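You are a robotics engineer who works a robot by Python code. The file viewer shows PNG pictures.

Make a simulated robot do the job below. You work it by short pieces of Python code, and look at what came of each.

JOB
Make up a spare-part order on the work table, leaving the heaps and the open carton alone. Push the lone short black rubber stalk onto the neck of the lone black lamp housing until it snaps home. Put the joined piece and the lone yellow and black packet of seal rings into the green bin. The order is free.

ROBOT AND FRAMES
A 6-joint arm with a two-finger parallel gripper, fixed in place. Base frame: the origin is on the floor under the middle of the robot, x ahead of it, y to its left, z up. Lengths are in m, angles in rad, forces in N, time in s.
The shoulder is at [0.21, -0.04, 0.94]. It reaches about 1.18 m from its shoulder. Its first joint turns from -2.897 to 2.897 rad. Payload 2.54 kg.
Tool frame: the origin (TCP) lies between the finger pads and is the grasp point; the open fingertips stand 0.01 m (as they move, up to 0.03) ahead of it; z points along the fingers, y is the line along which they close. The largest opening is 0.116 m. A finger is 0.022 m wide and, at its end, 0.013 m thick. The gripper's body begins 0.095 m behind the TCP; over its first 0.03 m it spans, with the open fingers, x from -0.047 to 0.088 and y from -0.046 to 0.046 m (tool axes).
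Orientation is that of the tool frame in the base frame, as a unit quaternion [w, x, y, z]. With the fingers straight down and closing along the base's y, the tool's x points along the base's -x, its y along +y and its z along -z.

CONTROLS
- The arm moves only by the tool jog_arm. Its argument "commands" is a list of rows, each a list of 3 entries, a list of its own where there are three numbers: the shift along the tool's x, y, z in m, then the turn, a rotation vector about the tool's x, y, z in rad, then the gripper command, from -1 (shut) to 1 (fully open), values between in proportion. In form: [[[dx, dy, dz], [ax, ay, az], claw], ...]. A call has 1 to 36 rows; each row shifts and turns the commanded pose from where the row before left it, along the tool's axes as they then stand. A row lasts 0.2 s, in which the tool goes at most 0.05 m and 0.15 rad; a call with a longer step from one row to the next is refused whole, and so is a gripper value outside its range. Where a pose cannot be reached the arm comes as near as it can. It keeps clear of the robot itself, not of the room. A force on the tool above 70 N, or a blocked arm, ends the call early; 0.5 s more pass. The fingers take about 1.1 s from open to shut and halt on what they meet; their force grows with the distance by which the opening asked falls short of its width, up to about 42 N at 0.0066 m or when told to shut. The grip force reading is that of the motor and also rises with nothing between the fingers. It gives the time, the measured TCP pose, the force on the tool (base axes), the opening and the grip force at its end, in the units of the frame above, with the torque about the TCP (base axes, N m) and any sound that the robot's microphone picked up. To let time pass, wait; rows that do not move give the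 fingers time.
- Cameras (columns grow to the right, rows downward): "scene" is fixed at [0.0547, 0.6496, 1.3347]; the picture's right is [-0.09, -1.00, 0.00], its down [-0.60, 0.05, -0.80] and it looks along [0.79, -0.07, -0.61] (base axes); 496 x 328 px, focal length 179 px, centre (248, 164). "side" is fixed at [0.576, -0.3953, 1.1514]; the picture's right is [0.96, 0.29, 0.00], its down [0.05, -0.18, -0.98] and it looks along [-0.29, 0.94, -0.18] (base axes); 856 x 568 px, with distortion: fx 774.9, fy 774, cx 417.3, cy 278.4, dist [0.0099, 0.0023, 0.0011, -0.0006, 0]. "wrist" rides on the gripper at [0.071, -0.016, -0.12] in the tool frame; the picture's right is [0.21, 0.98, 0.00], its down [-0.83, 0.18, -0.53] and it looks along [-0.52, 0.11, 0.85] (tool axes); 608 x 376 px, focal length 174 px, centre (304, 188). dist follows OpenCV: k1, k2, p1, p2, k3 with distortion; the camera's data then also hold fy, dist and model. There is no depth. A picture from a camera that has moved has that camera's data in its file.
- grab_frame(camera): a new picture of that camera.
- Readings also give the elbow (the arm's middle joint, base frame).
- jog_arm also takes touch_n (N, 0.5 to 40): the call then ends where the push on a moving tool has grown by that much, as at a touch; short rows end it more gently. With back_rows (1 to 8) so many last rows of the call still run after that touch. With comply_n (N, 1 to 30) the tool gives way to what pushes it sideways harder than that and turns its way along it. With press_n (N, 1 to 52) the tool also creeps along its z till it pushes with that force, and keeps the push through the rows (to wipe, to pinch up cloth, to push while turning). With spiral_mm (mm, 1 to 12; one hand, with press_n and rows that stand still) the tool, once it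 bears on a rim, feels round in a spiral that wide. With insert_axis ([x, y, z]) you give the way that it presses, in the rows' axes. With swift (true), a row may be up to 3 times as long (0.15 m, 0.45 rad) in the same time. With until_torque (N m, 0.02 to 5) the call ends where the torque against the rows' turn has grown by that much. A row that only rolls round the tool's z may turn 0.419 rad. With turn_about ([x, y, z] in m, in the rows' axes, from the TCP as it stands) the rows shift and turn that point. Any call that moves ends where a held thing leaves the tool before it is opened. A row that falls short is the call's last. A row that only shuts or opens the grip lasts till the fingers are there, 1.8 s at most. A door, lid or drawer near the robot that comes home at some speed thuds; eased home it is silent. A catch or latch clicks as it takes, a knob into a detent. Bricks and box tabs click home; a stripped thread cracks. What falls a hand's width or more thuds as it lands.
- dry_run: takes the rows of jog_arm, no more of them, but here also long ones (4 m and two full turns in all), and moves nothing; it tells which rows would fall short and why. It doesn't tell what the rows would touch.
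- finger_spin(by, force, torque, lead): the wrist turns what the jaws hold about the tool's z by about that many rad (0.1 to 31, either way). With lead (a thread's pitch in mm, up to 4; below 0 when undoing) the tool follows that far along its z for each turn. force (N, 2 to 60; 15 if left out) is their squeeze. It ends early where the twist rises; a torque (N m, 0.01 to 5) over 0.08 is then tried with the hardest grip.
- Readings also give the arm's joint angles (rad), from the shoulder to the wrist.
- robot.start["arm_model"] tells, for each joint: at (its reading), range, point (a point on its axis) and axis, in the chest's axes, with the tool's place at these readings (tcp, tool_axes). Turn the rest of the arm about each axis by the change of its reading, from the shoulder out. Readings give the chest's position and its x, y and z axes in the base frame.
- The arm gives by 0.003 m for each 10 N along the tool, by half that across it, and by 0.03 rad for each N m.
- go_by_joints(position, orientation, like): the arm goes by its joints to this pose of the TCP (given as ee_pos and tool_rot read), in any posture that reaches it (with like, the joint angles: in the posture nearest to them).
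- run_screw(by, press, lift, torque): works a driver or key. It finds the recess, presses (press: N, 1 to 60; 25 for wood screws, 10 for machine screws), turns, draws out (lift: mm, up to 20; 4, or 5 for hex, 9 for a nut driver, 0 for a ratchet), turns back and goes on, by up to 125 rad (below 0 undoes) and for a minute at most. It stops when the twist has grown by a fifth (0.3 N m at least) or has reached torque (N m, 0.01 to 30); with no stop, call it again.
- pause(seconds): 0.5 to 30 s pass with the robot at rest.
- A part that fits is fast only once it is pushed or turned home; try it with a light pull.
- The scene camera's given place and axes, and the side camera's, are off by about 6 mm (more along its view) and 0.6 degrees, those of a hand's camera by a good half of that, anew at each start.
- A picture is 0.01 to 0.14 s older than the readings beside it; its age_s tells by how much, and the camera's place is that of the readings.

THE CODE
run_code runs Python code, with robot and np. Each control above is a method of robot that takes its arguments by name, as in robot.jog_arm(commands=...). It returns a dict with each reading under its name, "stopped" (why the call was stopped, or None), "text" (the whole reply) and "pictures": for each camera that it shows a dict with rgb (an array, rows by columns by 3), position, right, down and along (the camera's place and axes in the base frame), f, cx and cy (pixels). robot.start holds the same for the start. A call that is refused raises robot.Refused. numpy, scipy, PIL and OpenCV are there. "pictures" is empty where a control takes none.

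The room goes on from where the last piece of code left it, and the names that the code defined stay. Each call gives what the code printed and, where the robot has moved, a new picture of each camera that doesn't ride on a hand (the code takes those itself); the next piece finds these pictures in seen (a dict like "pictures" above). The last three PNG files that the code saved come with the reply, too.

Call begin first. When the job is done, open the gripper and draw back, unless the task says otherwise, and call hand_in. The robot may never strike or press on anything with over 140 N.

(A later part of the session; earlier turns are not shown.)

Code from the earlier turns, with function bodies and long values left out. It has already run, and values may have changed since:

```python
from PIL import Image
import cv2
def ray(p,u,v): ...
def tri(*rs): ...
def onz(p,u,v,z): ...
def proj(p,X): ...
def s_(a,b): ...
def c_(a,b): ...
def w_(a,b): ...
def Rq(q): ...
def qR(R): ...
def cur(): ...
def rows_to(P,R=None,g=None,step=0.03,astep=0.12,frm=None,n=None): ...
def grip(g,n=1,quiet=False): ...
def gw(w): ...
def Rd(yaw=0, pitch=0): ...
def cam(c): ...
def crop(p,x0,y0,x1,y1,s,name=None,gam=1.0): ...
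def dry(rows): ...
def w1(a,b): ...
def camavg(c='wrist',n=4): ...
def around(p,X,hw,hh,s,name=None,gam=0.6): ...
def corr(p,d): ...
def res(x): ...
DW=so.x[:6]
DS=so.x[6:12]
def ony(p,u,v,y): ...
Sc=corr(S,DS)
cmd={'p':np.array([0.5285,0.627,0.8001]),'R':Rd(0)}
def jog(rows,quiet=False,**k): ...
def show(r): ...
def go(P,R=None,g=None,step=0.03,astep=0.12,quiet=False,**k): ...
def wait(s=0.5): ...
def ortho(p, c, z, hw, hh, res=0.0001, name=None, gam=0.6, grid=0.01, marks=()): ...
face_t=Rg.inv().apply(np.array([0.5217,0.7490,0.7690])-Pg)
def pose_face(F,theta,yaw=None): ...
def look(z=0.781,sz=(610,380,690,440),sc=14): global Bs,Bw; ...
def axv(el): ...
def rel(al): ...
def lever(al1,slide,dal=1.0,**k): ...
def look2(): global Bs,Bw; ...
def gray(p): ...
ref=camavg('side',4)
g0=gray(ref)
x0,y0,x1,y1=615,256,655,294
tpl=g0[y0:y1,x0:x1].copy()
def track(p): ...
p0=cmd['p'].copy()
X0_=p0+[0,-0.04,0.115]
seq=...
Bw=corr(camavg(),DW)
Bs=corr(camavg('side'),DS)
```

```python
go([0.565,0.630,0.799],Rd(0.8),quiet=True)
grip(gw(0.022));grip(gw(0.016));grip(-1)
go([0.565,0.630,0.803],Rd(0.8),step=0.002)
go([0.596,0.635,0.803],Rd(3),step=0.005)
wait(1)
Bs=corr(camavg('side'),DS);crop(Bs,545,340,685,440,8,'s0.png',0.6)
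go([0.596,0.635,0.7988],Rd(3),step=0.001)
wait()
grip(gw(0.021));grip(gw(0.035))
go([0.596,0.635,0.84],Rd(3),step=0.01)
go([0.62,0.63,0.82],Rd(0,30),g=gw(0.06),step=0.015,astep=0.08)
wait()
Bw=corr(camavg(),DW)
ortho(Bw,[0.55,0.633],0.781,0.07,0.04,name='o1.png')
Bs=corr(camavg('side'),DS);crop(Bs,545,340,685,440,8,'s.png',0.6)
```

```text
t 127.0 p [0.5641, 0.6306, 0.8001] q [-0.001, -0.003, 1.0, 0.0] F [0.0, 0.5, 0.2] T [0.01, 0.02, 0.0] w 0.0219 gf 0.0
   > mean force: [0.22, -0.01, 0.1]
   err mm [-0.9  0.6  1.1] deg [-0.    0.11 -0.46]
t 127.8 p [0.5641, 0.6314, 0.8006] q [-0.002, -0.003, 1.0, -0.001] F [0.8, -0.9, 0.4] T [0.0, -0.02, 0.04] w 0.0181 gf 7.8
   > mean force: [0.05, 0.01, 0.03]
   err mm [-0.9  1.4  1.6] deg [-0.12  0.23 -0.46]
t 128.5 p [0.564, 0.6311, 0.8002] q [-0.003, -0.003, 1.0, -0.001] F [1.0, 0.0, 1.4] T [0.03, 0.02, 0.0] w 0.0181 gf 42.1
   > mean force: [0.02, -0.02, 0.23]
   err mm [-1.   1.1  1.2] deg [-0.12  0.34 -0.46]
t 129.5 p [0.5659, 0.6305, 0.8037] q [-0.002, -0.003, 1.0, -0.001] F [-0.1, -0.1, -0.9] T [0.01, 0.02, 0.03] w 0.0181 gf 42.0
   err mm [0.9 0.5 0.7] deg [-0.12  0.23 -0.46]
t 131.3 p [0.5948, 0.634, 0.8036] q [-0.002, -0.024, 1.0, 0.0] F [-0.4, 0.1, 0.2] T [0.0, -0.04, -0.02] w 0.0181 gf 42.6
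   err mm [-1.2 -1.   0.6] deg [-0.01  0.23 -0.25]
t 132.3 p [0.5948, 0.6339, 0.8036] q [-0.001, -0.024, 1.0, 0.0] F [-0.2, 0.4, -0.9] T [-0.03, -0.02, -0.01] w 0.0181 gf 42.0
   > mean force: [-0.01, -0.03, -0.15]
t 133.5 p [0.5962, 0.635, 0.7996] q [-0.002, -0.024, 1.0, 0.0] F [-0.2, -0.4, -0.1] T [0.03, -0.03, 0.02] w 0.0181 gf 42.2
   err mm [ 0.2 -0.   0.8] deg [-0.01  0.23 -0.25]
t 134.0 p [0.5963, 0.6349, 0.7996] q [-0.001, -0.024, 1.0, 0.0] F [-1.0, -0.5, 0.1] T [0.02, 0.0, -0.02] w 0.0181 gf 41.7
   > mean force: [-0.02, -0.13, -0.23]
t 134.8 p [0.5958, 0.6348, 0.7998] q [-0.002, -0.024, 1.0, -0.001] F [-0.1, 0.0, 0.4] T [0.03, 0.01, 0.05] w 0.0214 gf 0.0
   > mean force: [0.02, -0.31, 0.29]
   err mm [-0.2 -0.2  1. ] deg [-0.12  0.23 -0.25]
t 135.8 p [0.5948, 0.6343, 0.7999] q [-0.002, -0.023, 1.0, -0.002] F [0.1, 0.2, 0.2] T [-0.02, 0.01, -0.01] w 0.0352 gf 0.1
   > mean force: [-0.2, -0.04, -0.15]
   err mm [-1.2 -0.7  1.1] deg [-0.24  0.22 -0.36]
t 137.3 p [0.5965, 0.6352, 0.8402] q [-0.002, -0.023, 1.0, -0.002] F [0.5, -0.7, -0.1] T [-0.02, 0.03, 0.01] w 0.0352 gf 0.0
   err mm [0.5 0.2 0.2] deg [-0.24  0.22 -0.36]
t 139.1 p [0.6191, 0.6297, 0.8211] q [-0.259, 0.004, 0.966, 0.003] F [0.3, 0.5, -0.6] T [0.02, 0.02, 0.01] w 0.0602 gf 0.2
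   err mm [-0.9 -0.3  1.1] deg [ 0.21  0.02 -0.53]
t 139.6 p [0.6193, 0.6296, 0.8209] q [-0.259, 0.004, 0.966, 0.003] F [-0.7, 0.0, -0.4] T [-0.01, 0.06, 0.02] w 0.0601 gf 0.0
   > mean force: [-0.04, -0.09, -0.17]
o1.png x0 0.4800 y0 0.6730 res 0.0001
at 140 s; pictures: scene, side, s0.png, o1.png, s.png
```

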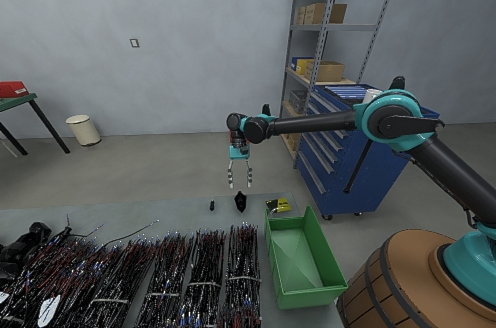

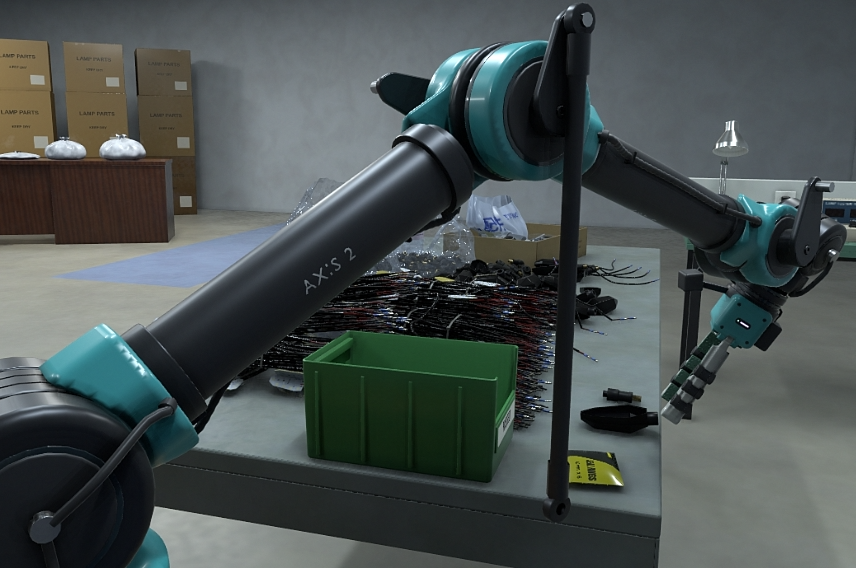

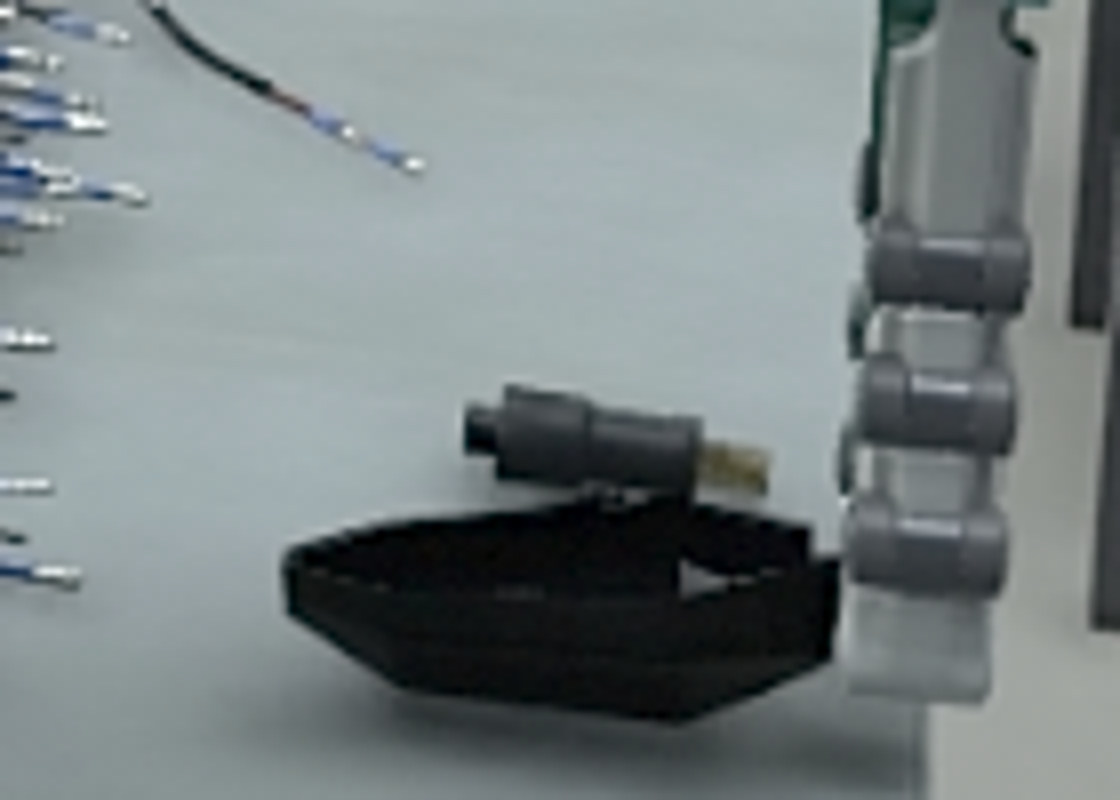

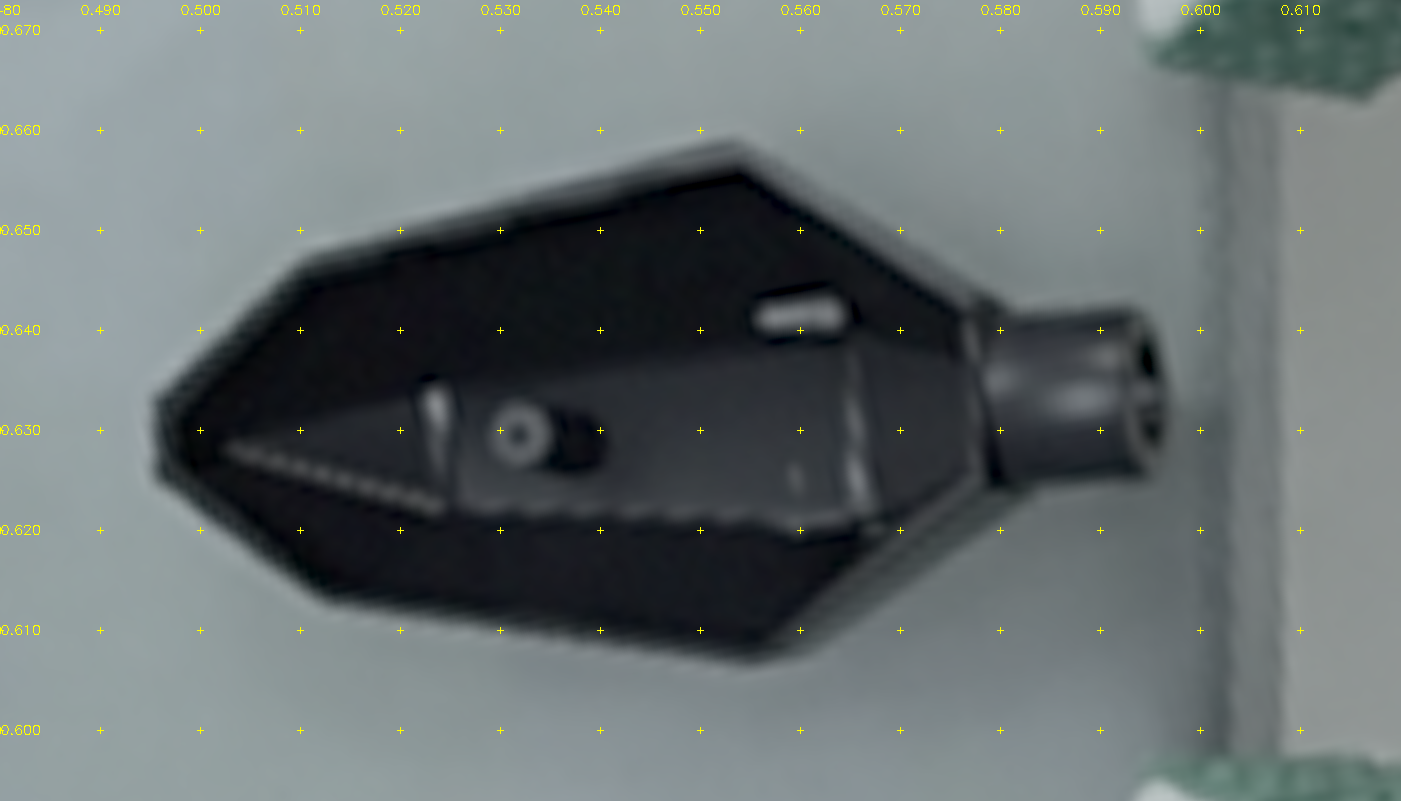

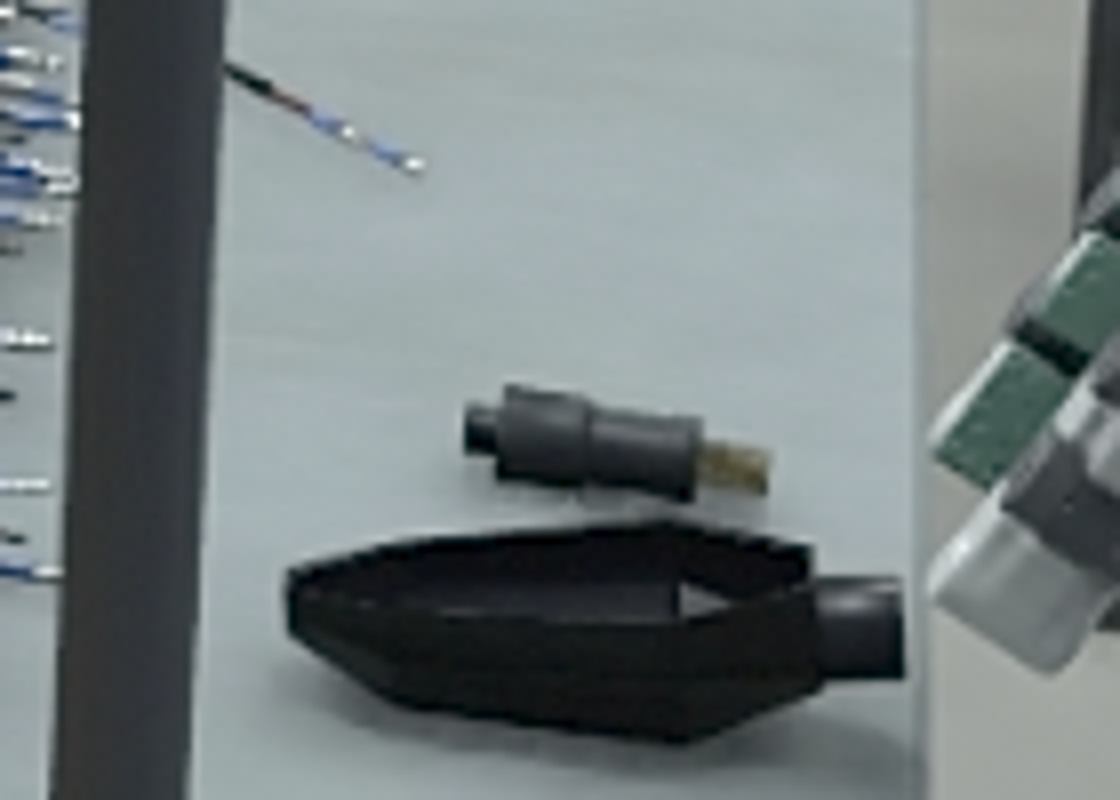

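```python
go([0.61,0.63,0.85],Rd(0,30),step=0.015,quiet=True)
go([0.546,0.7488,0.85],Rd(0,30),g=gw(0.03),step=0.02,quiet=True)
go([0.546,0.7488,0.81],Rd(0,30),step=0.01,quiet=True)
go([0.546,0.7488,0.793],Rd(0,30),step=0.003,touch_n=4)
wait()
Bw=corr(camavg(),DW)
ortho(Bw,[0.54,0.75],0.7685,0.05,0.04,name='o2.png')
```

```text
t 145.2 p [0.5458, 0.7499, 0.7929] q [-0.259, 0.004, 0.966, 0.002] F [-0.4, -0.8, -0.2] T [0.0, 0.01, -0.01] w 0.0299 gf 0.1
   err mm [-0.2  1.1 -0.1] deg [ 0.1   0.02 -0.5 ]
t 145.7 p [0.5458, 0.7499, 0.793] q [-0.259, 0.004, 0.966, 0.002] F [0.5, -0.1, 0.9] T [-0.02, -0.02, 0.0] w 0.0299 gf 0.0
   > mean force: [0.33, -0.1, 0.02]
o2.png x0 0.4900 y0 0.7900 res 0.0001
at 146 s; pictures: scene, side, o2.png
```

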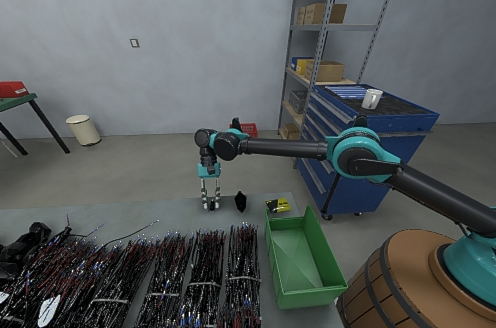

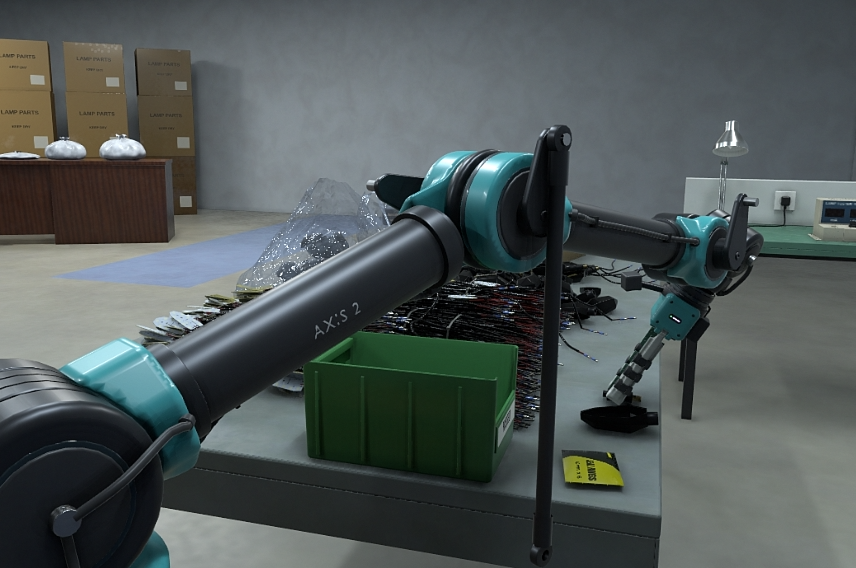

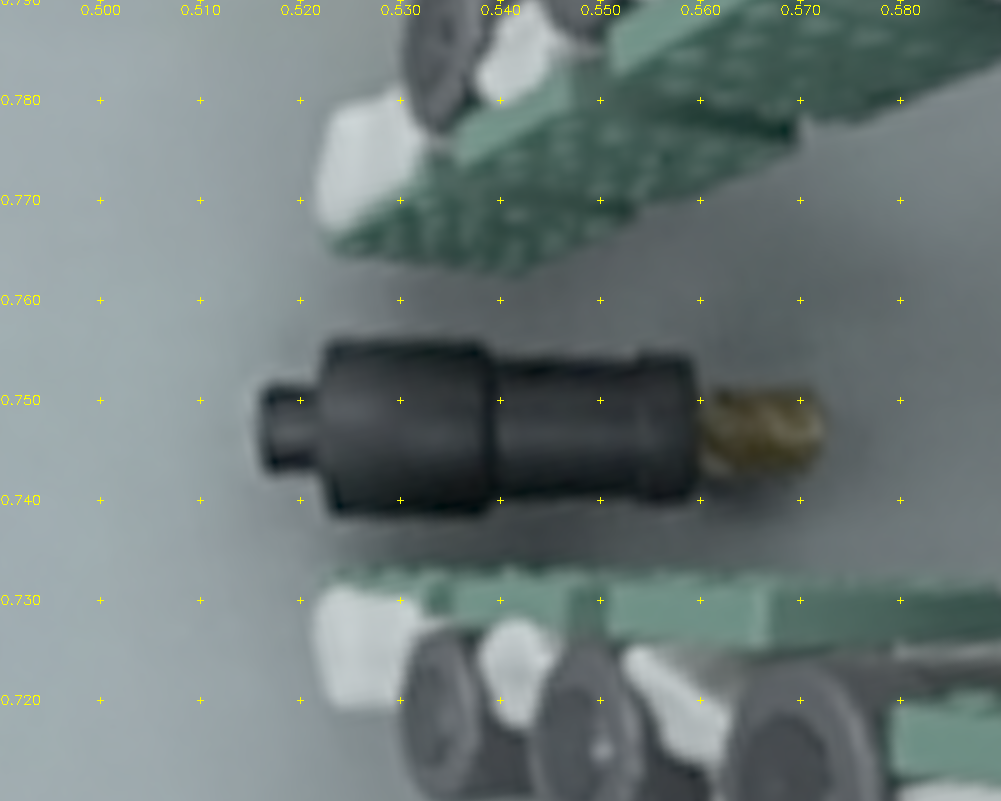

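```python
go(cmd['p']+[0.002,-0.0015,-0.0015],Rd(0,30),quiet=True)
grip(gw(0.022),quiet=True);grip(gw(0.016),quiet=True);grip(-1)
Bw=corr(camavg(),DW);Pg,Rg=cur()
ortho(Bw,[0.54,0.75],0.7685,0.05,0.04,name='o2.png')
go(cmd['p']+[0,0,0.05],Rd(0,30),step=0.01,quiet=True)
YAW=2.7;ax=np.array([np.cos(np.radians(YAW)),np.sin(np.radians(YAW)),0])
mouth=np.array([0.5945,0.6345,0.7795])
P,R=pose_face(mouth+ax*0.018+[0,0,0.04],6);go(P,R,step=0.02,quiet=True)
P,R=pose_face(mouth+axv(3.5)*0.016,6);go(P,R,step=0.008,quiet=True)
P,R=pose_face(mouth+axv(3.5)*0.012,6);go(P,R,step=0.002)
wait()
def look(z=0.781,sz=(620,380,700,440),sc=14,c=(0.595,0.634)):
    global Bw,Bs
    Bw=corr(camavg(),DW);Bs=corr(camavg('side',6),DS)
    ortho(Bw,c,z,0.035,0.02,res=0.00006,name='o.png',grid=0.005)
    crop(Bs,*sz,sc,'s.png',0.6)
look()
```

```text
t 148.4 p [0.5467, 0.7488, 0.7909] q [-0.261, 0.003, 0.965, 0.003] F [-0.4, 0.2, -0.3] T [0.01, 0.0, 0.03] w 0.0174 gf 36.8
   > mean force: [-0.04, 0.2, 0.04]
   err mm [-1.3  1.5 -0.6] deg [ 0.24  0.27 -0.42]
o2.png x0 0.4900 y0 0.7900 res 0.0001
t 154.2 p [0.627, 0.6355, 0.8058] q [-0.211, -0.019, 0.977, -0.004] F [-0.3, -0.3, 0.0] T [0.03, -0.03, -0.03] w 0.0174 gf 36.5
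   err mm [-0.9 -0.6  0.1] deg [-0.    0.37 -0.47]
t 154.7 p [0.6272, 0.6355, 0.8058] q [-0.211, -0.019, 0.977, -0.004] F [0.6, -0.1, -0.2] T [0.01, 0.02, 0.05] w 0.0174 gf 37.2
   > mean force: [0.04, 0.0, -0.05]
o.png x0 0.5600 y0 0.6540 res 6e-05
at 155 s; pictures: scene, side, o2.png, o.png, s.png
```

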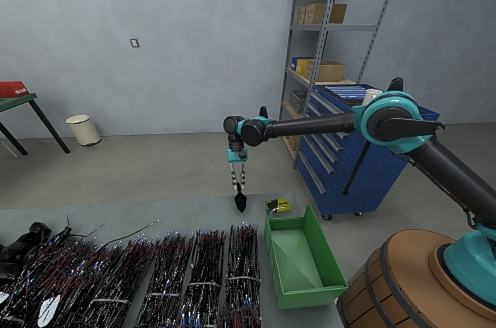

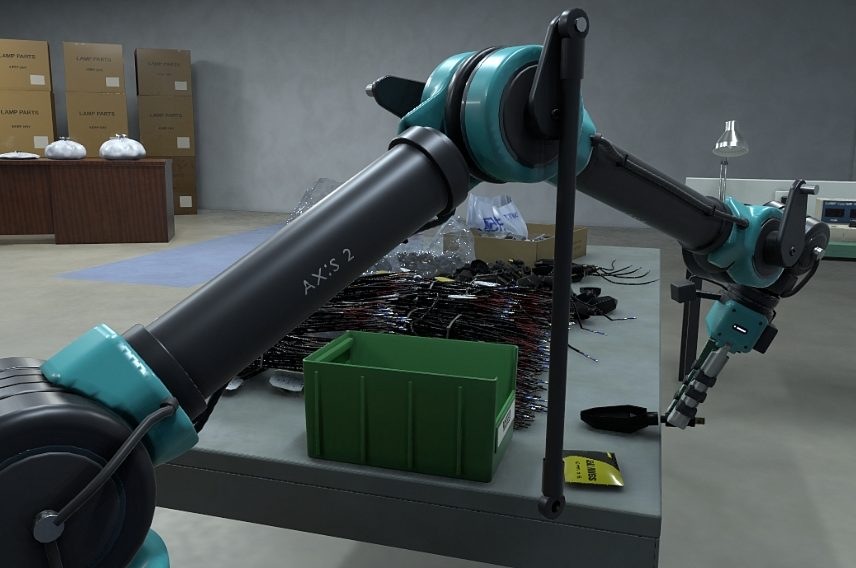

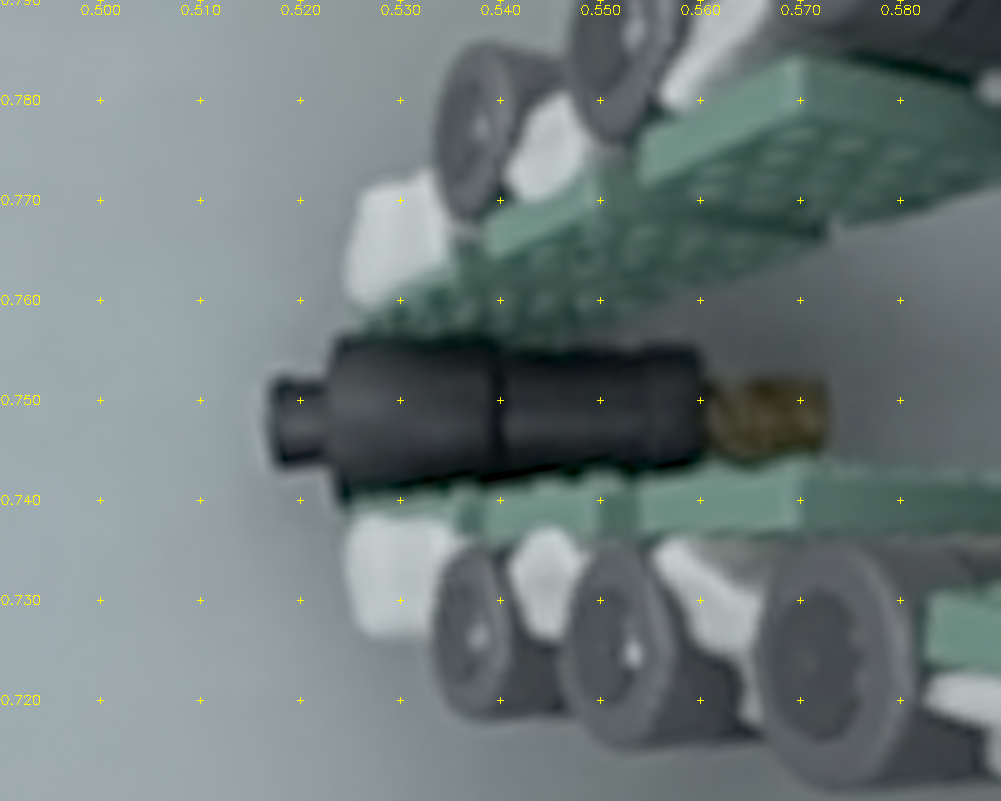

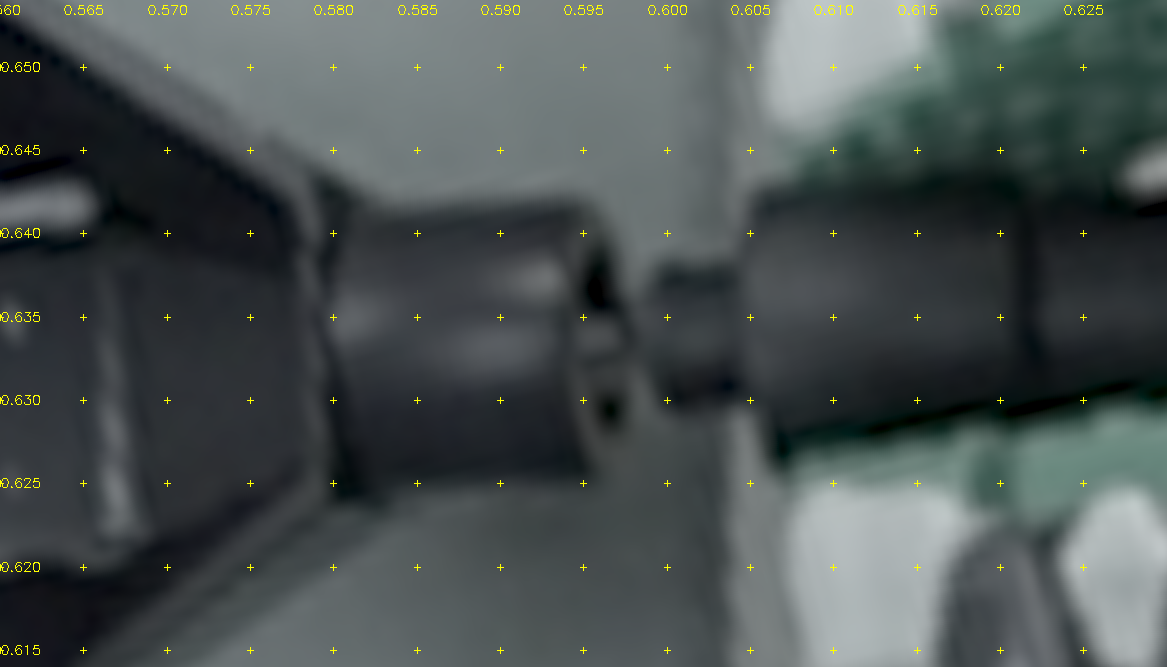

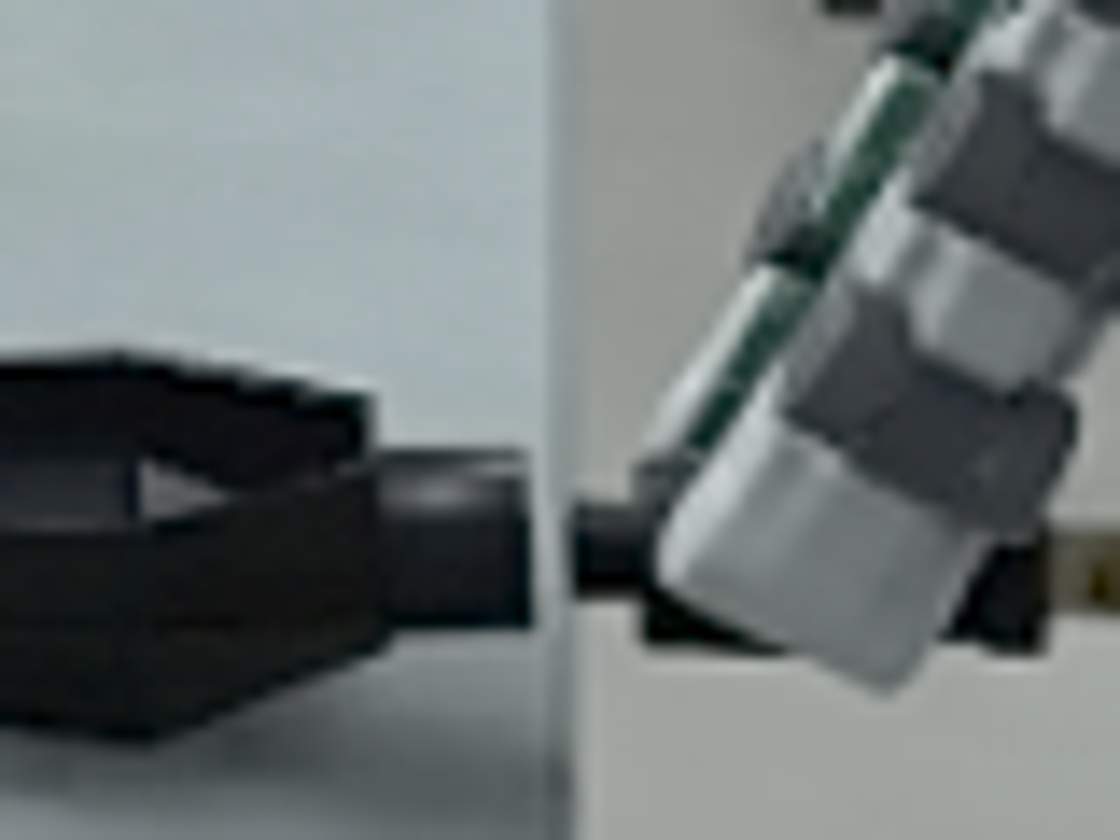

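```python
face_t=Rg.inv().apply(np.array([0.5232,0.748,0.7690])-Pg);face_t[1]=0;print(face_t)
Fc=cmd['p']+cmd['R'].apply(face_t);print(Fc)
Fc=Fc-axv(3.5)*0.006+[0,0,0.0005]
P,R=pose_face(Fc,6);go(P,R,step=0.001)
wait();look()
```

```text
[0.0093 0.     0.0308]
[0.6069 0.6351 0.7814]
t 156.2 p [0.6217, 0.6345, 0.8061] q [-0.211, -0.019, 0.977, -0.004] F [0.0, -0.4, 0.4] T [-0.01, 0.0, -0.01] w 0.0174 gf 36.4
   err mm [-0.2 -1.3  0.2] deg [-0.    0.37 -0.47]
t 156.7 p [0.6218, 0.6345, 0.8061] q [-0.211, -0.019, 0.977, -0.004] F [-0.4, -0.2, -0.5] T [-0.01, 0.04, 0.02] w 0.0174 gf 36.8
   > mean force: [-0.08, -0.15, -0.23]
o.png x0 0.5600 y0 0.6540 res 6e-05
at 157 s; pictures: scene, side, o.png, s.png
```

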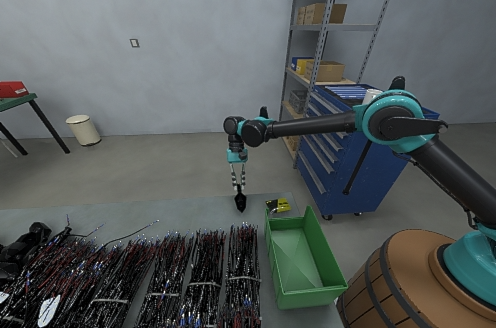

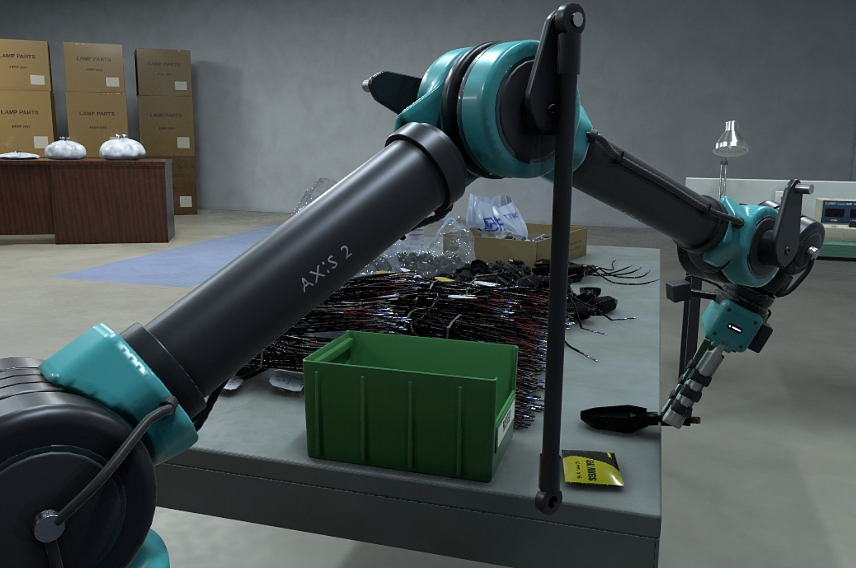

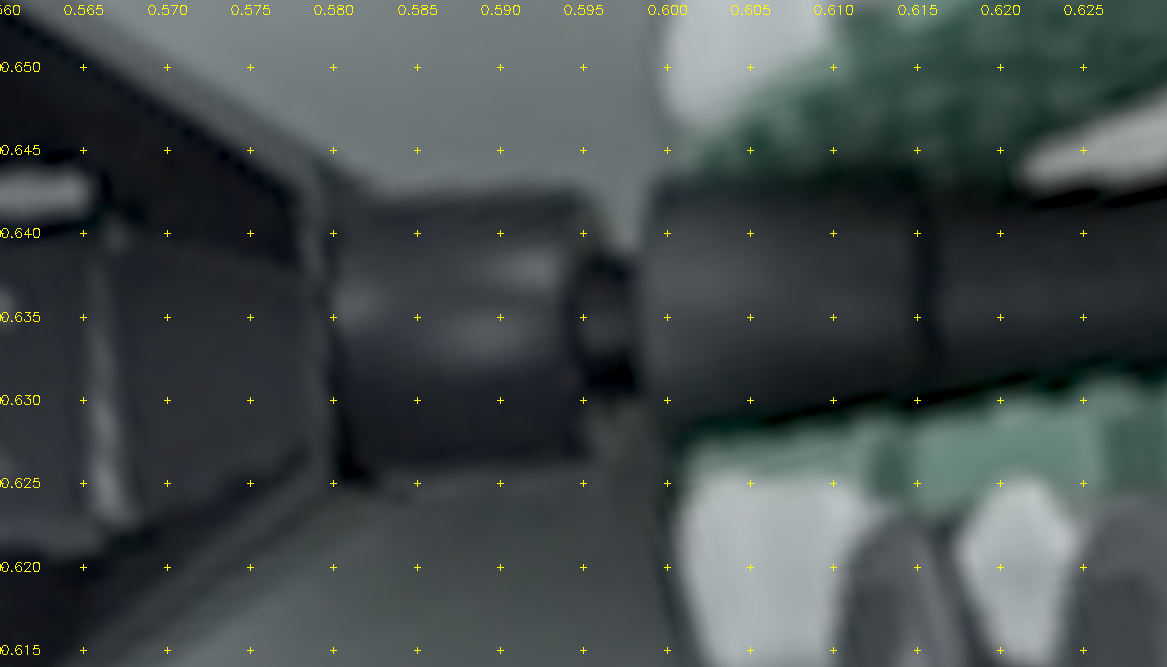

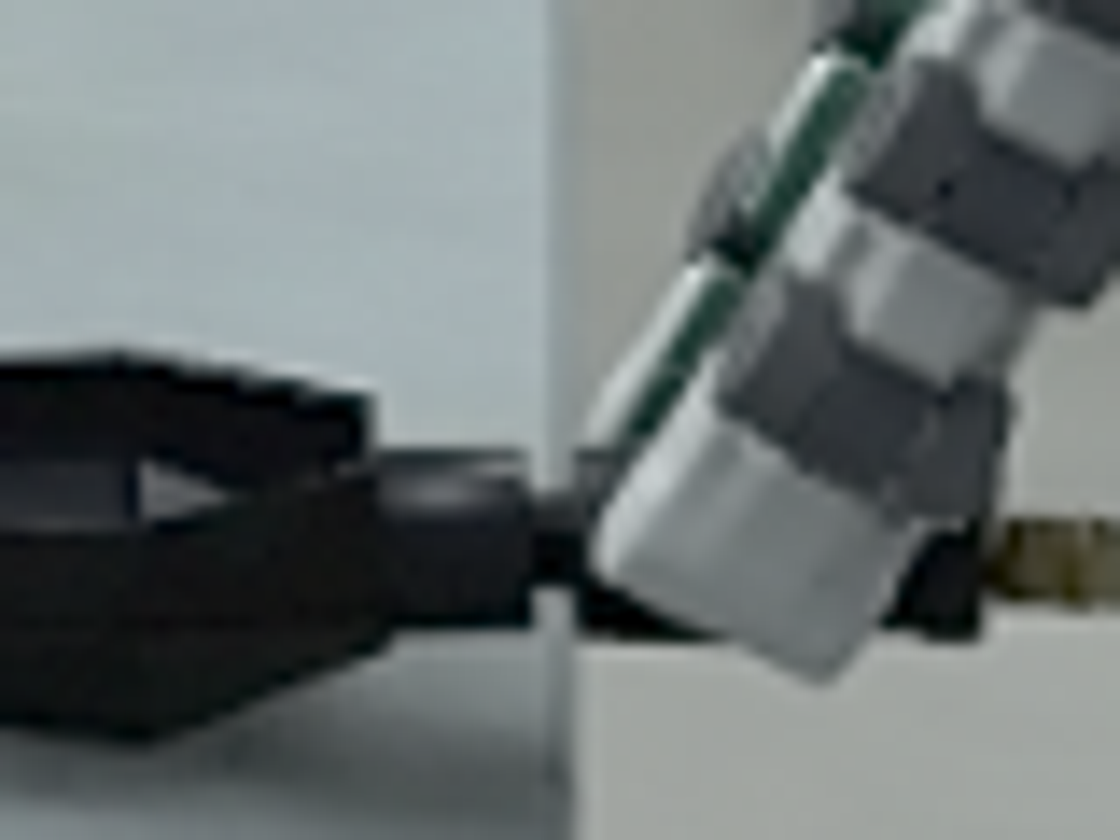

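```python
Fc=Fc-axv(3.5)*0.0025
P,R=pose_face(Fc,6);go(P,R,step=0.001)
wait();look()
```

```text
t 157.6 p [0.619, 0.6362, 0.8074] q [-0.211, -0.019, 0.977, -0.004] F [-0.1, -0.2, 1.1] T [0.01, -0.01, 0.0] w 0.0174 gf 37.4
   err mm [-0.4  0.5  1.7] deg [-0.    0.37 -0.47]
t 158.1 p [0.619, 0.6362, 0.8073] q [-0.211, -0.019, 0.977, -0.004] F [0.5, -0.4, 0.2] T [0.02, -0.01, 0.01] w 0.0174 gf 36.8
   > mean force: [0.19, 0.25, -0.03]
o.png x0 0.5600 y0 0.6540 res 6e-05
at 158 s; pictures: scene, side, o.png, s.png
```

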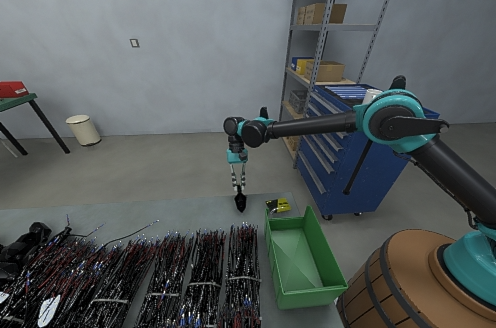

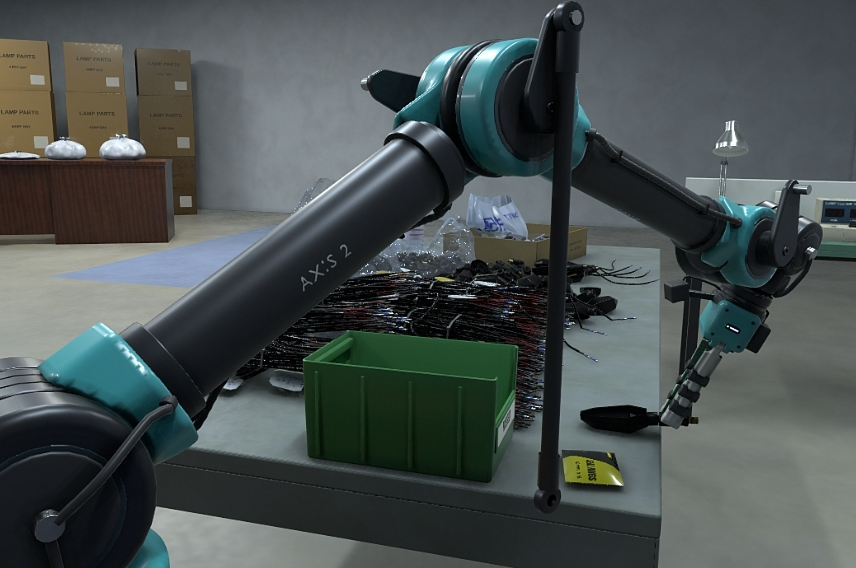

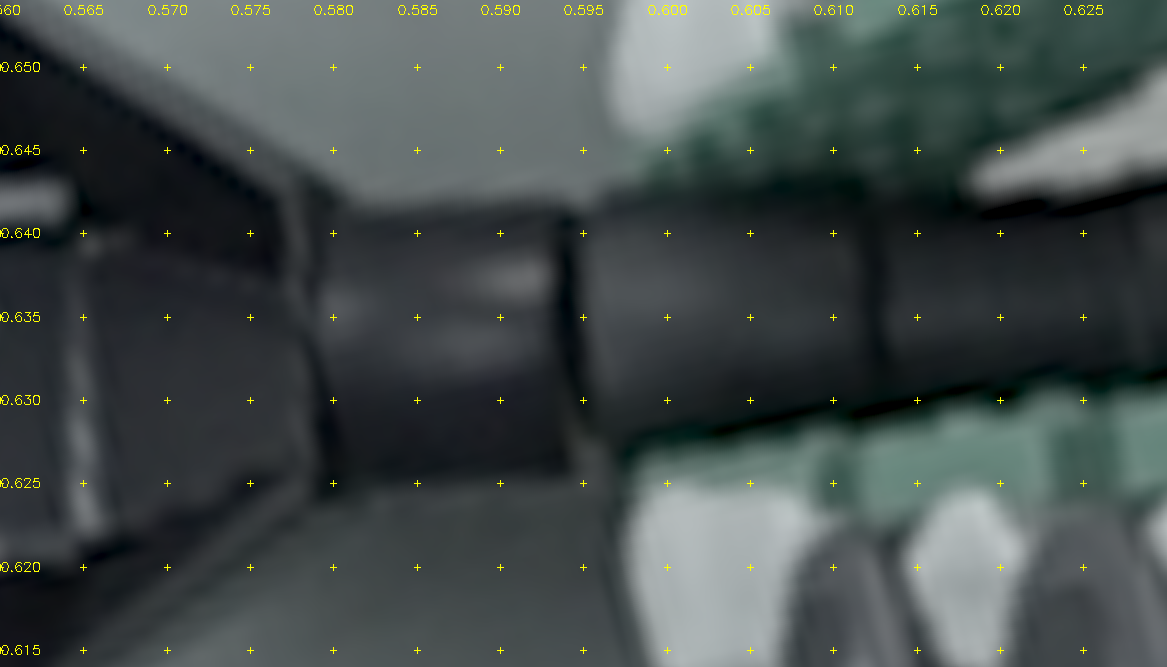

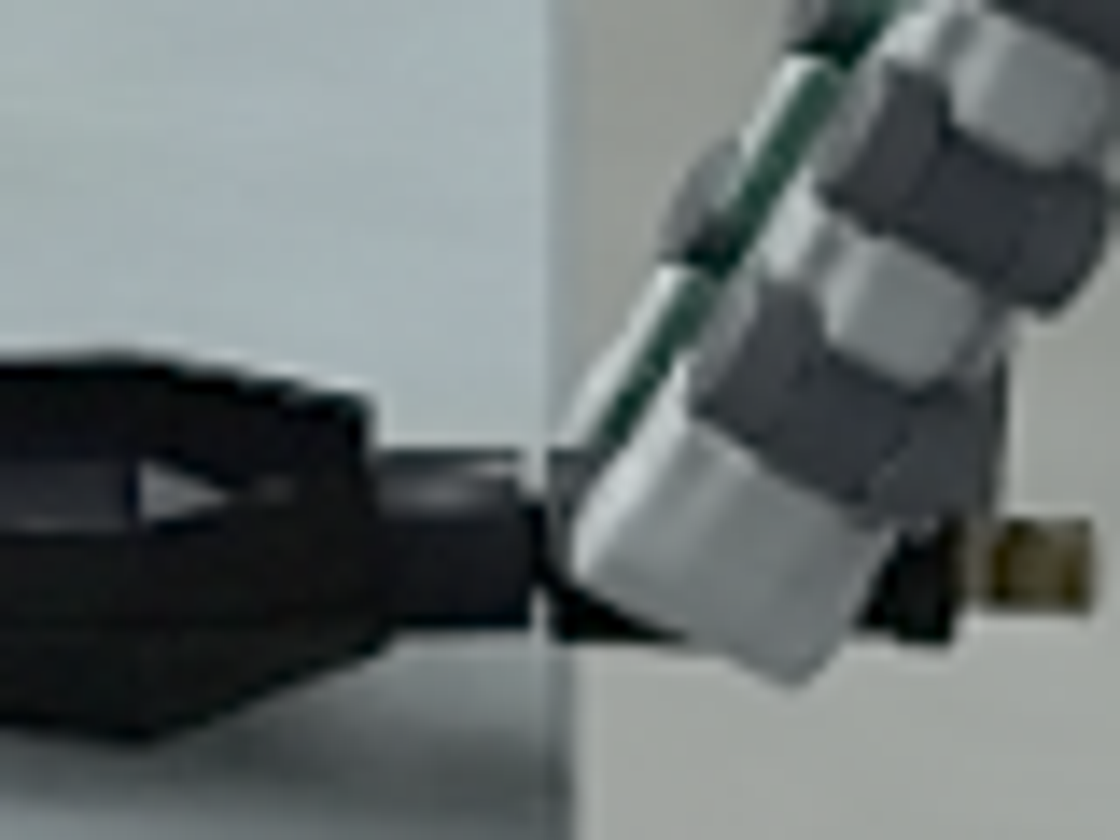

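```python
Fc=Fc-axv(2)*0.003
P,R=pose_face(Fc,6);go(P,R,step=0.001)
wait();look()
```

```text
t 159.1 p [0.6169, 0.6346, 0.8057] q [-0.211, -0.019, 0.977, -0.004] F [0.5, 0.4, -0.4] T [-0.03, 0.03, 0.0] w 0.0174 gf 36.5
   err mm [ 0.5 -0.9  0.1] deg [-0.    0.37 -0.47]
t 159.6 p [0.6169, 0.6346, 0.8057] q [-0.211, -0.019, 0.977, -0.004] F [0.5, 0.2, -0.1] T [0.02, 0.01, -0.02] w 0.0174 gf 36.6
   > mean force: [0.24, -0.05, -0.12]
o.png x0 0.5600 y0 0.6540 res 6e-05
at 160 s; pictures: scene, side, o.png, s.png
```

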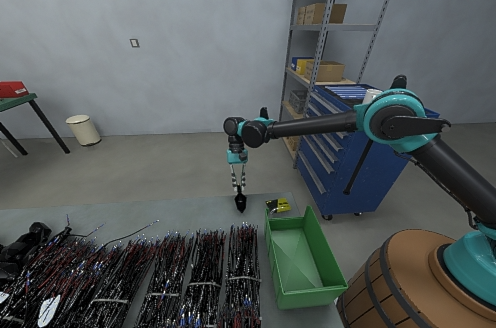

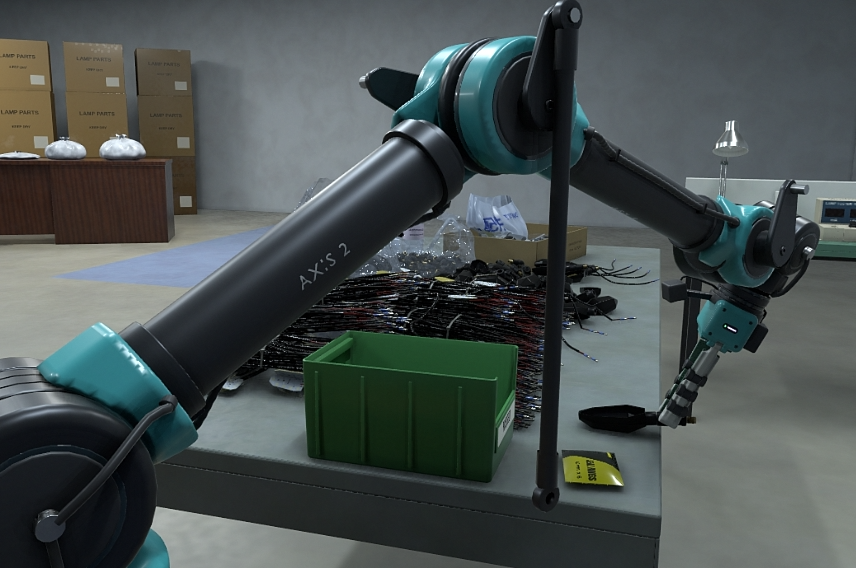

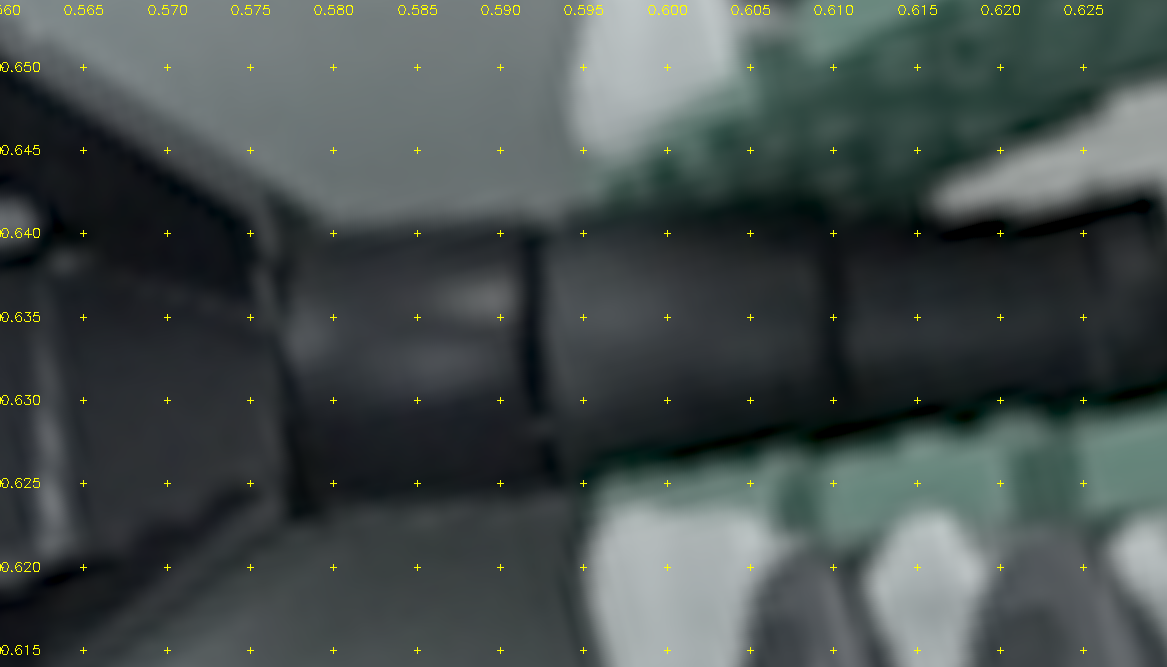

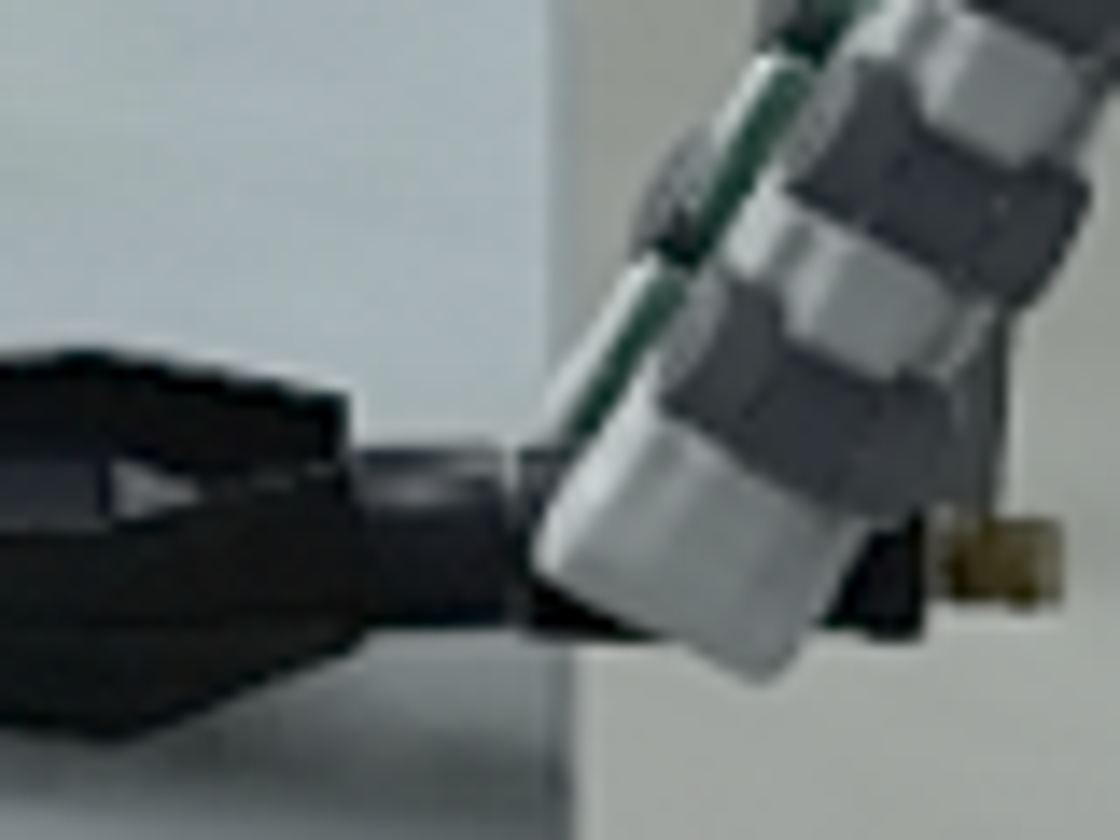

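```python
def rel(al):
    a=np.radians(al)
    if al<=32: h,v=0.0835*np.cos(a)-0.021*np.sin(a),0.0835*np.sin(a)+0.021*np.cos(a)
    else: h,v=-0.0208+0.1011*np.cos(a)-0.010*np.sin(a),0.1011*np.sin(a)+0.010*np.cos(a)
    return ax*h+np.array([0,0,v])
Fc=cmd['p']+cmd['R'].apply(face_t)
lev={'al':0.0,'piv':Fc-rel(0.0)};print(lev)
lever(26,0.009,dal=3.25)
look2()
```

```text
{'al': 0.0, 'piv': array([0.5121, 0.6306, 0.7603])}
t 161.7 p [0.5751, 0.6344, 0.8485] q [0.017, -0.018, 1.0, -0.001] F [0.3, 0.2, 0.1] T [-0.06, -0.02, -0.01] w 0.0174 gf 37.1
   err mm [-1.9  0.7  1.7] deg [-0.15  0.05 -0.64]
None origin 267 110 scale 9
at 162 s; pictures: scene, side, l.png
```

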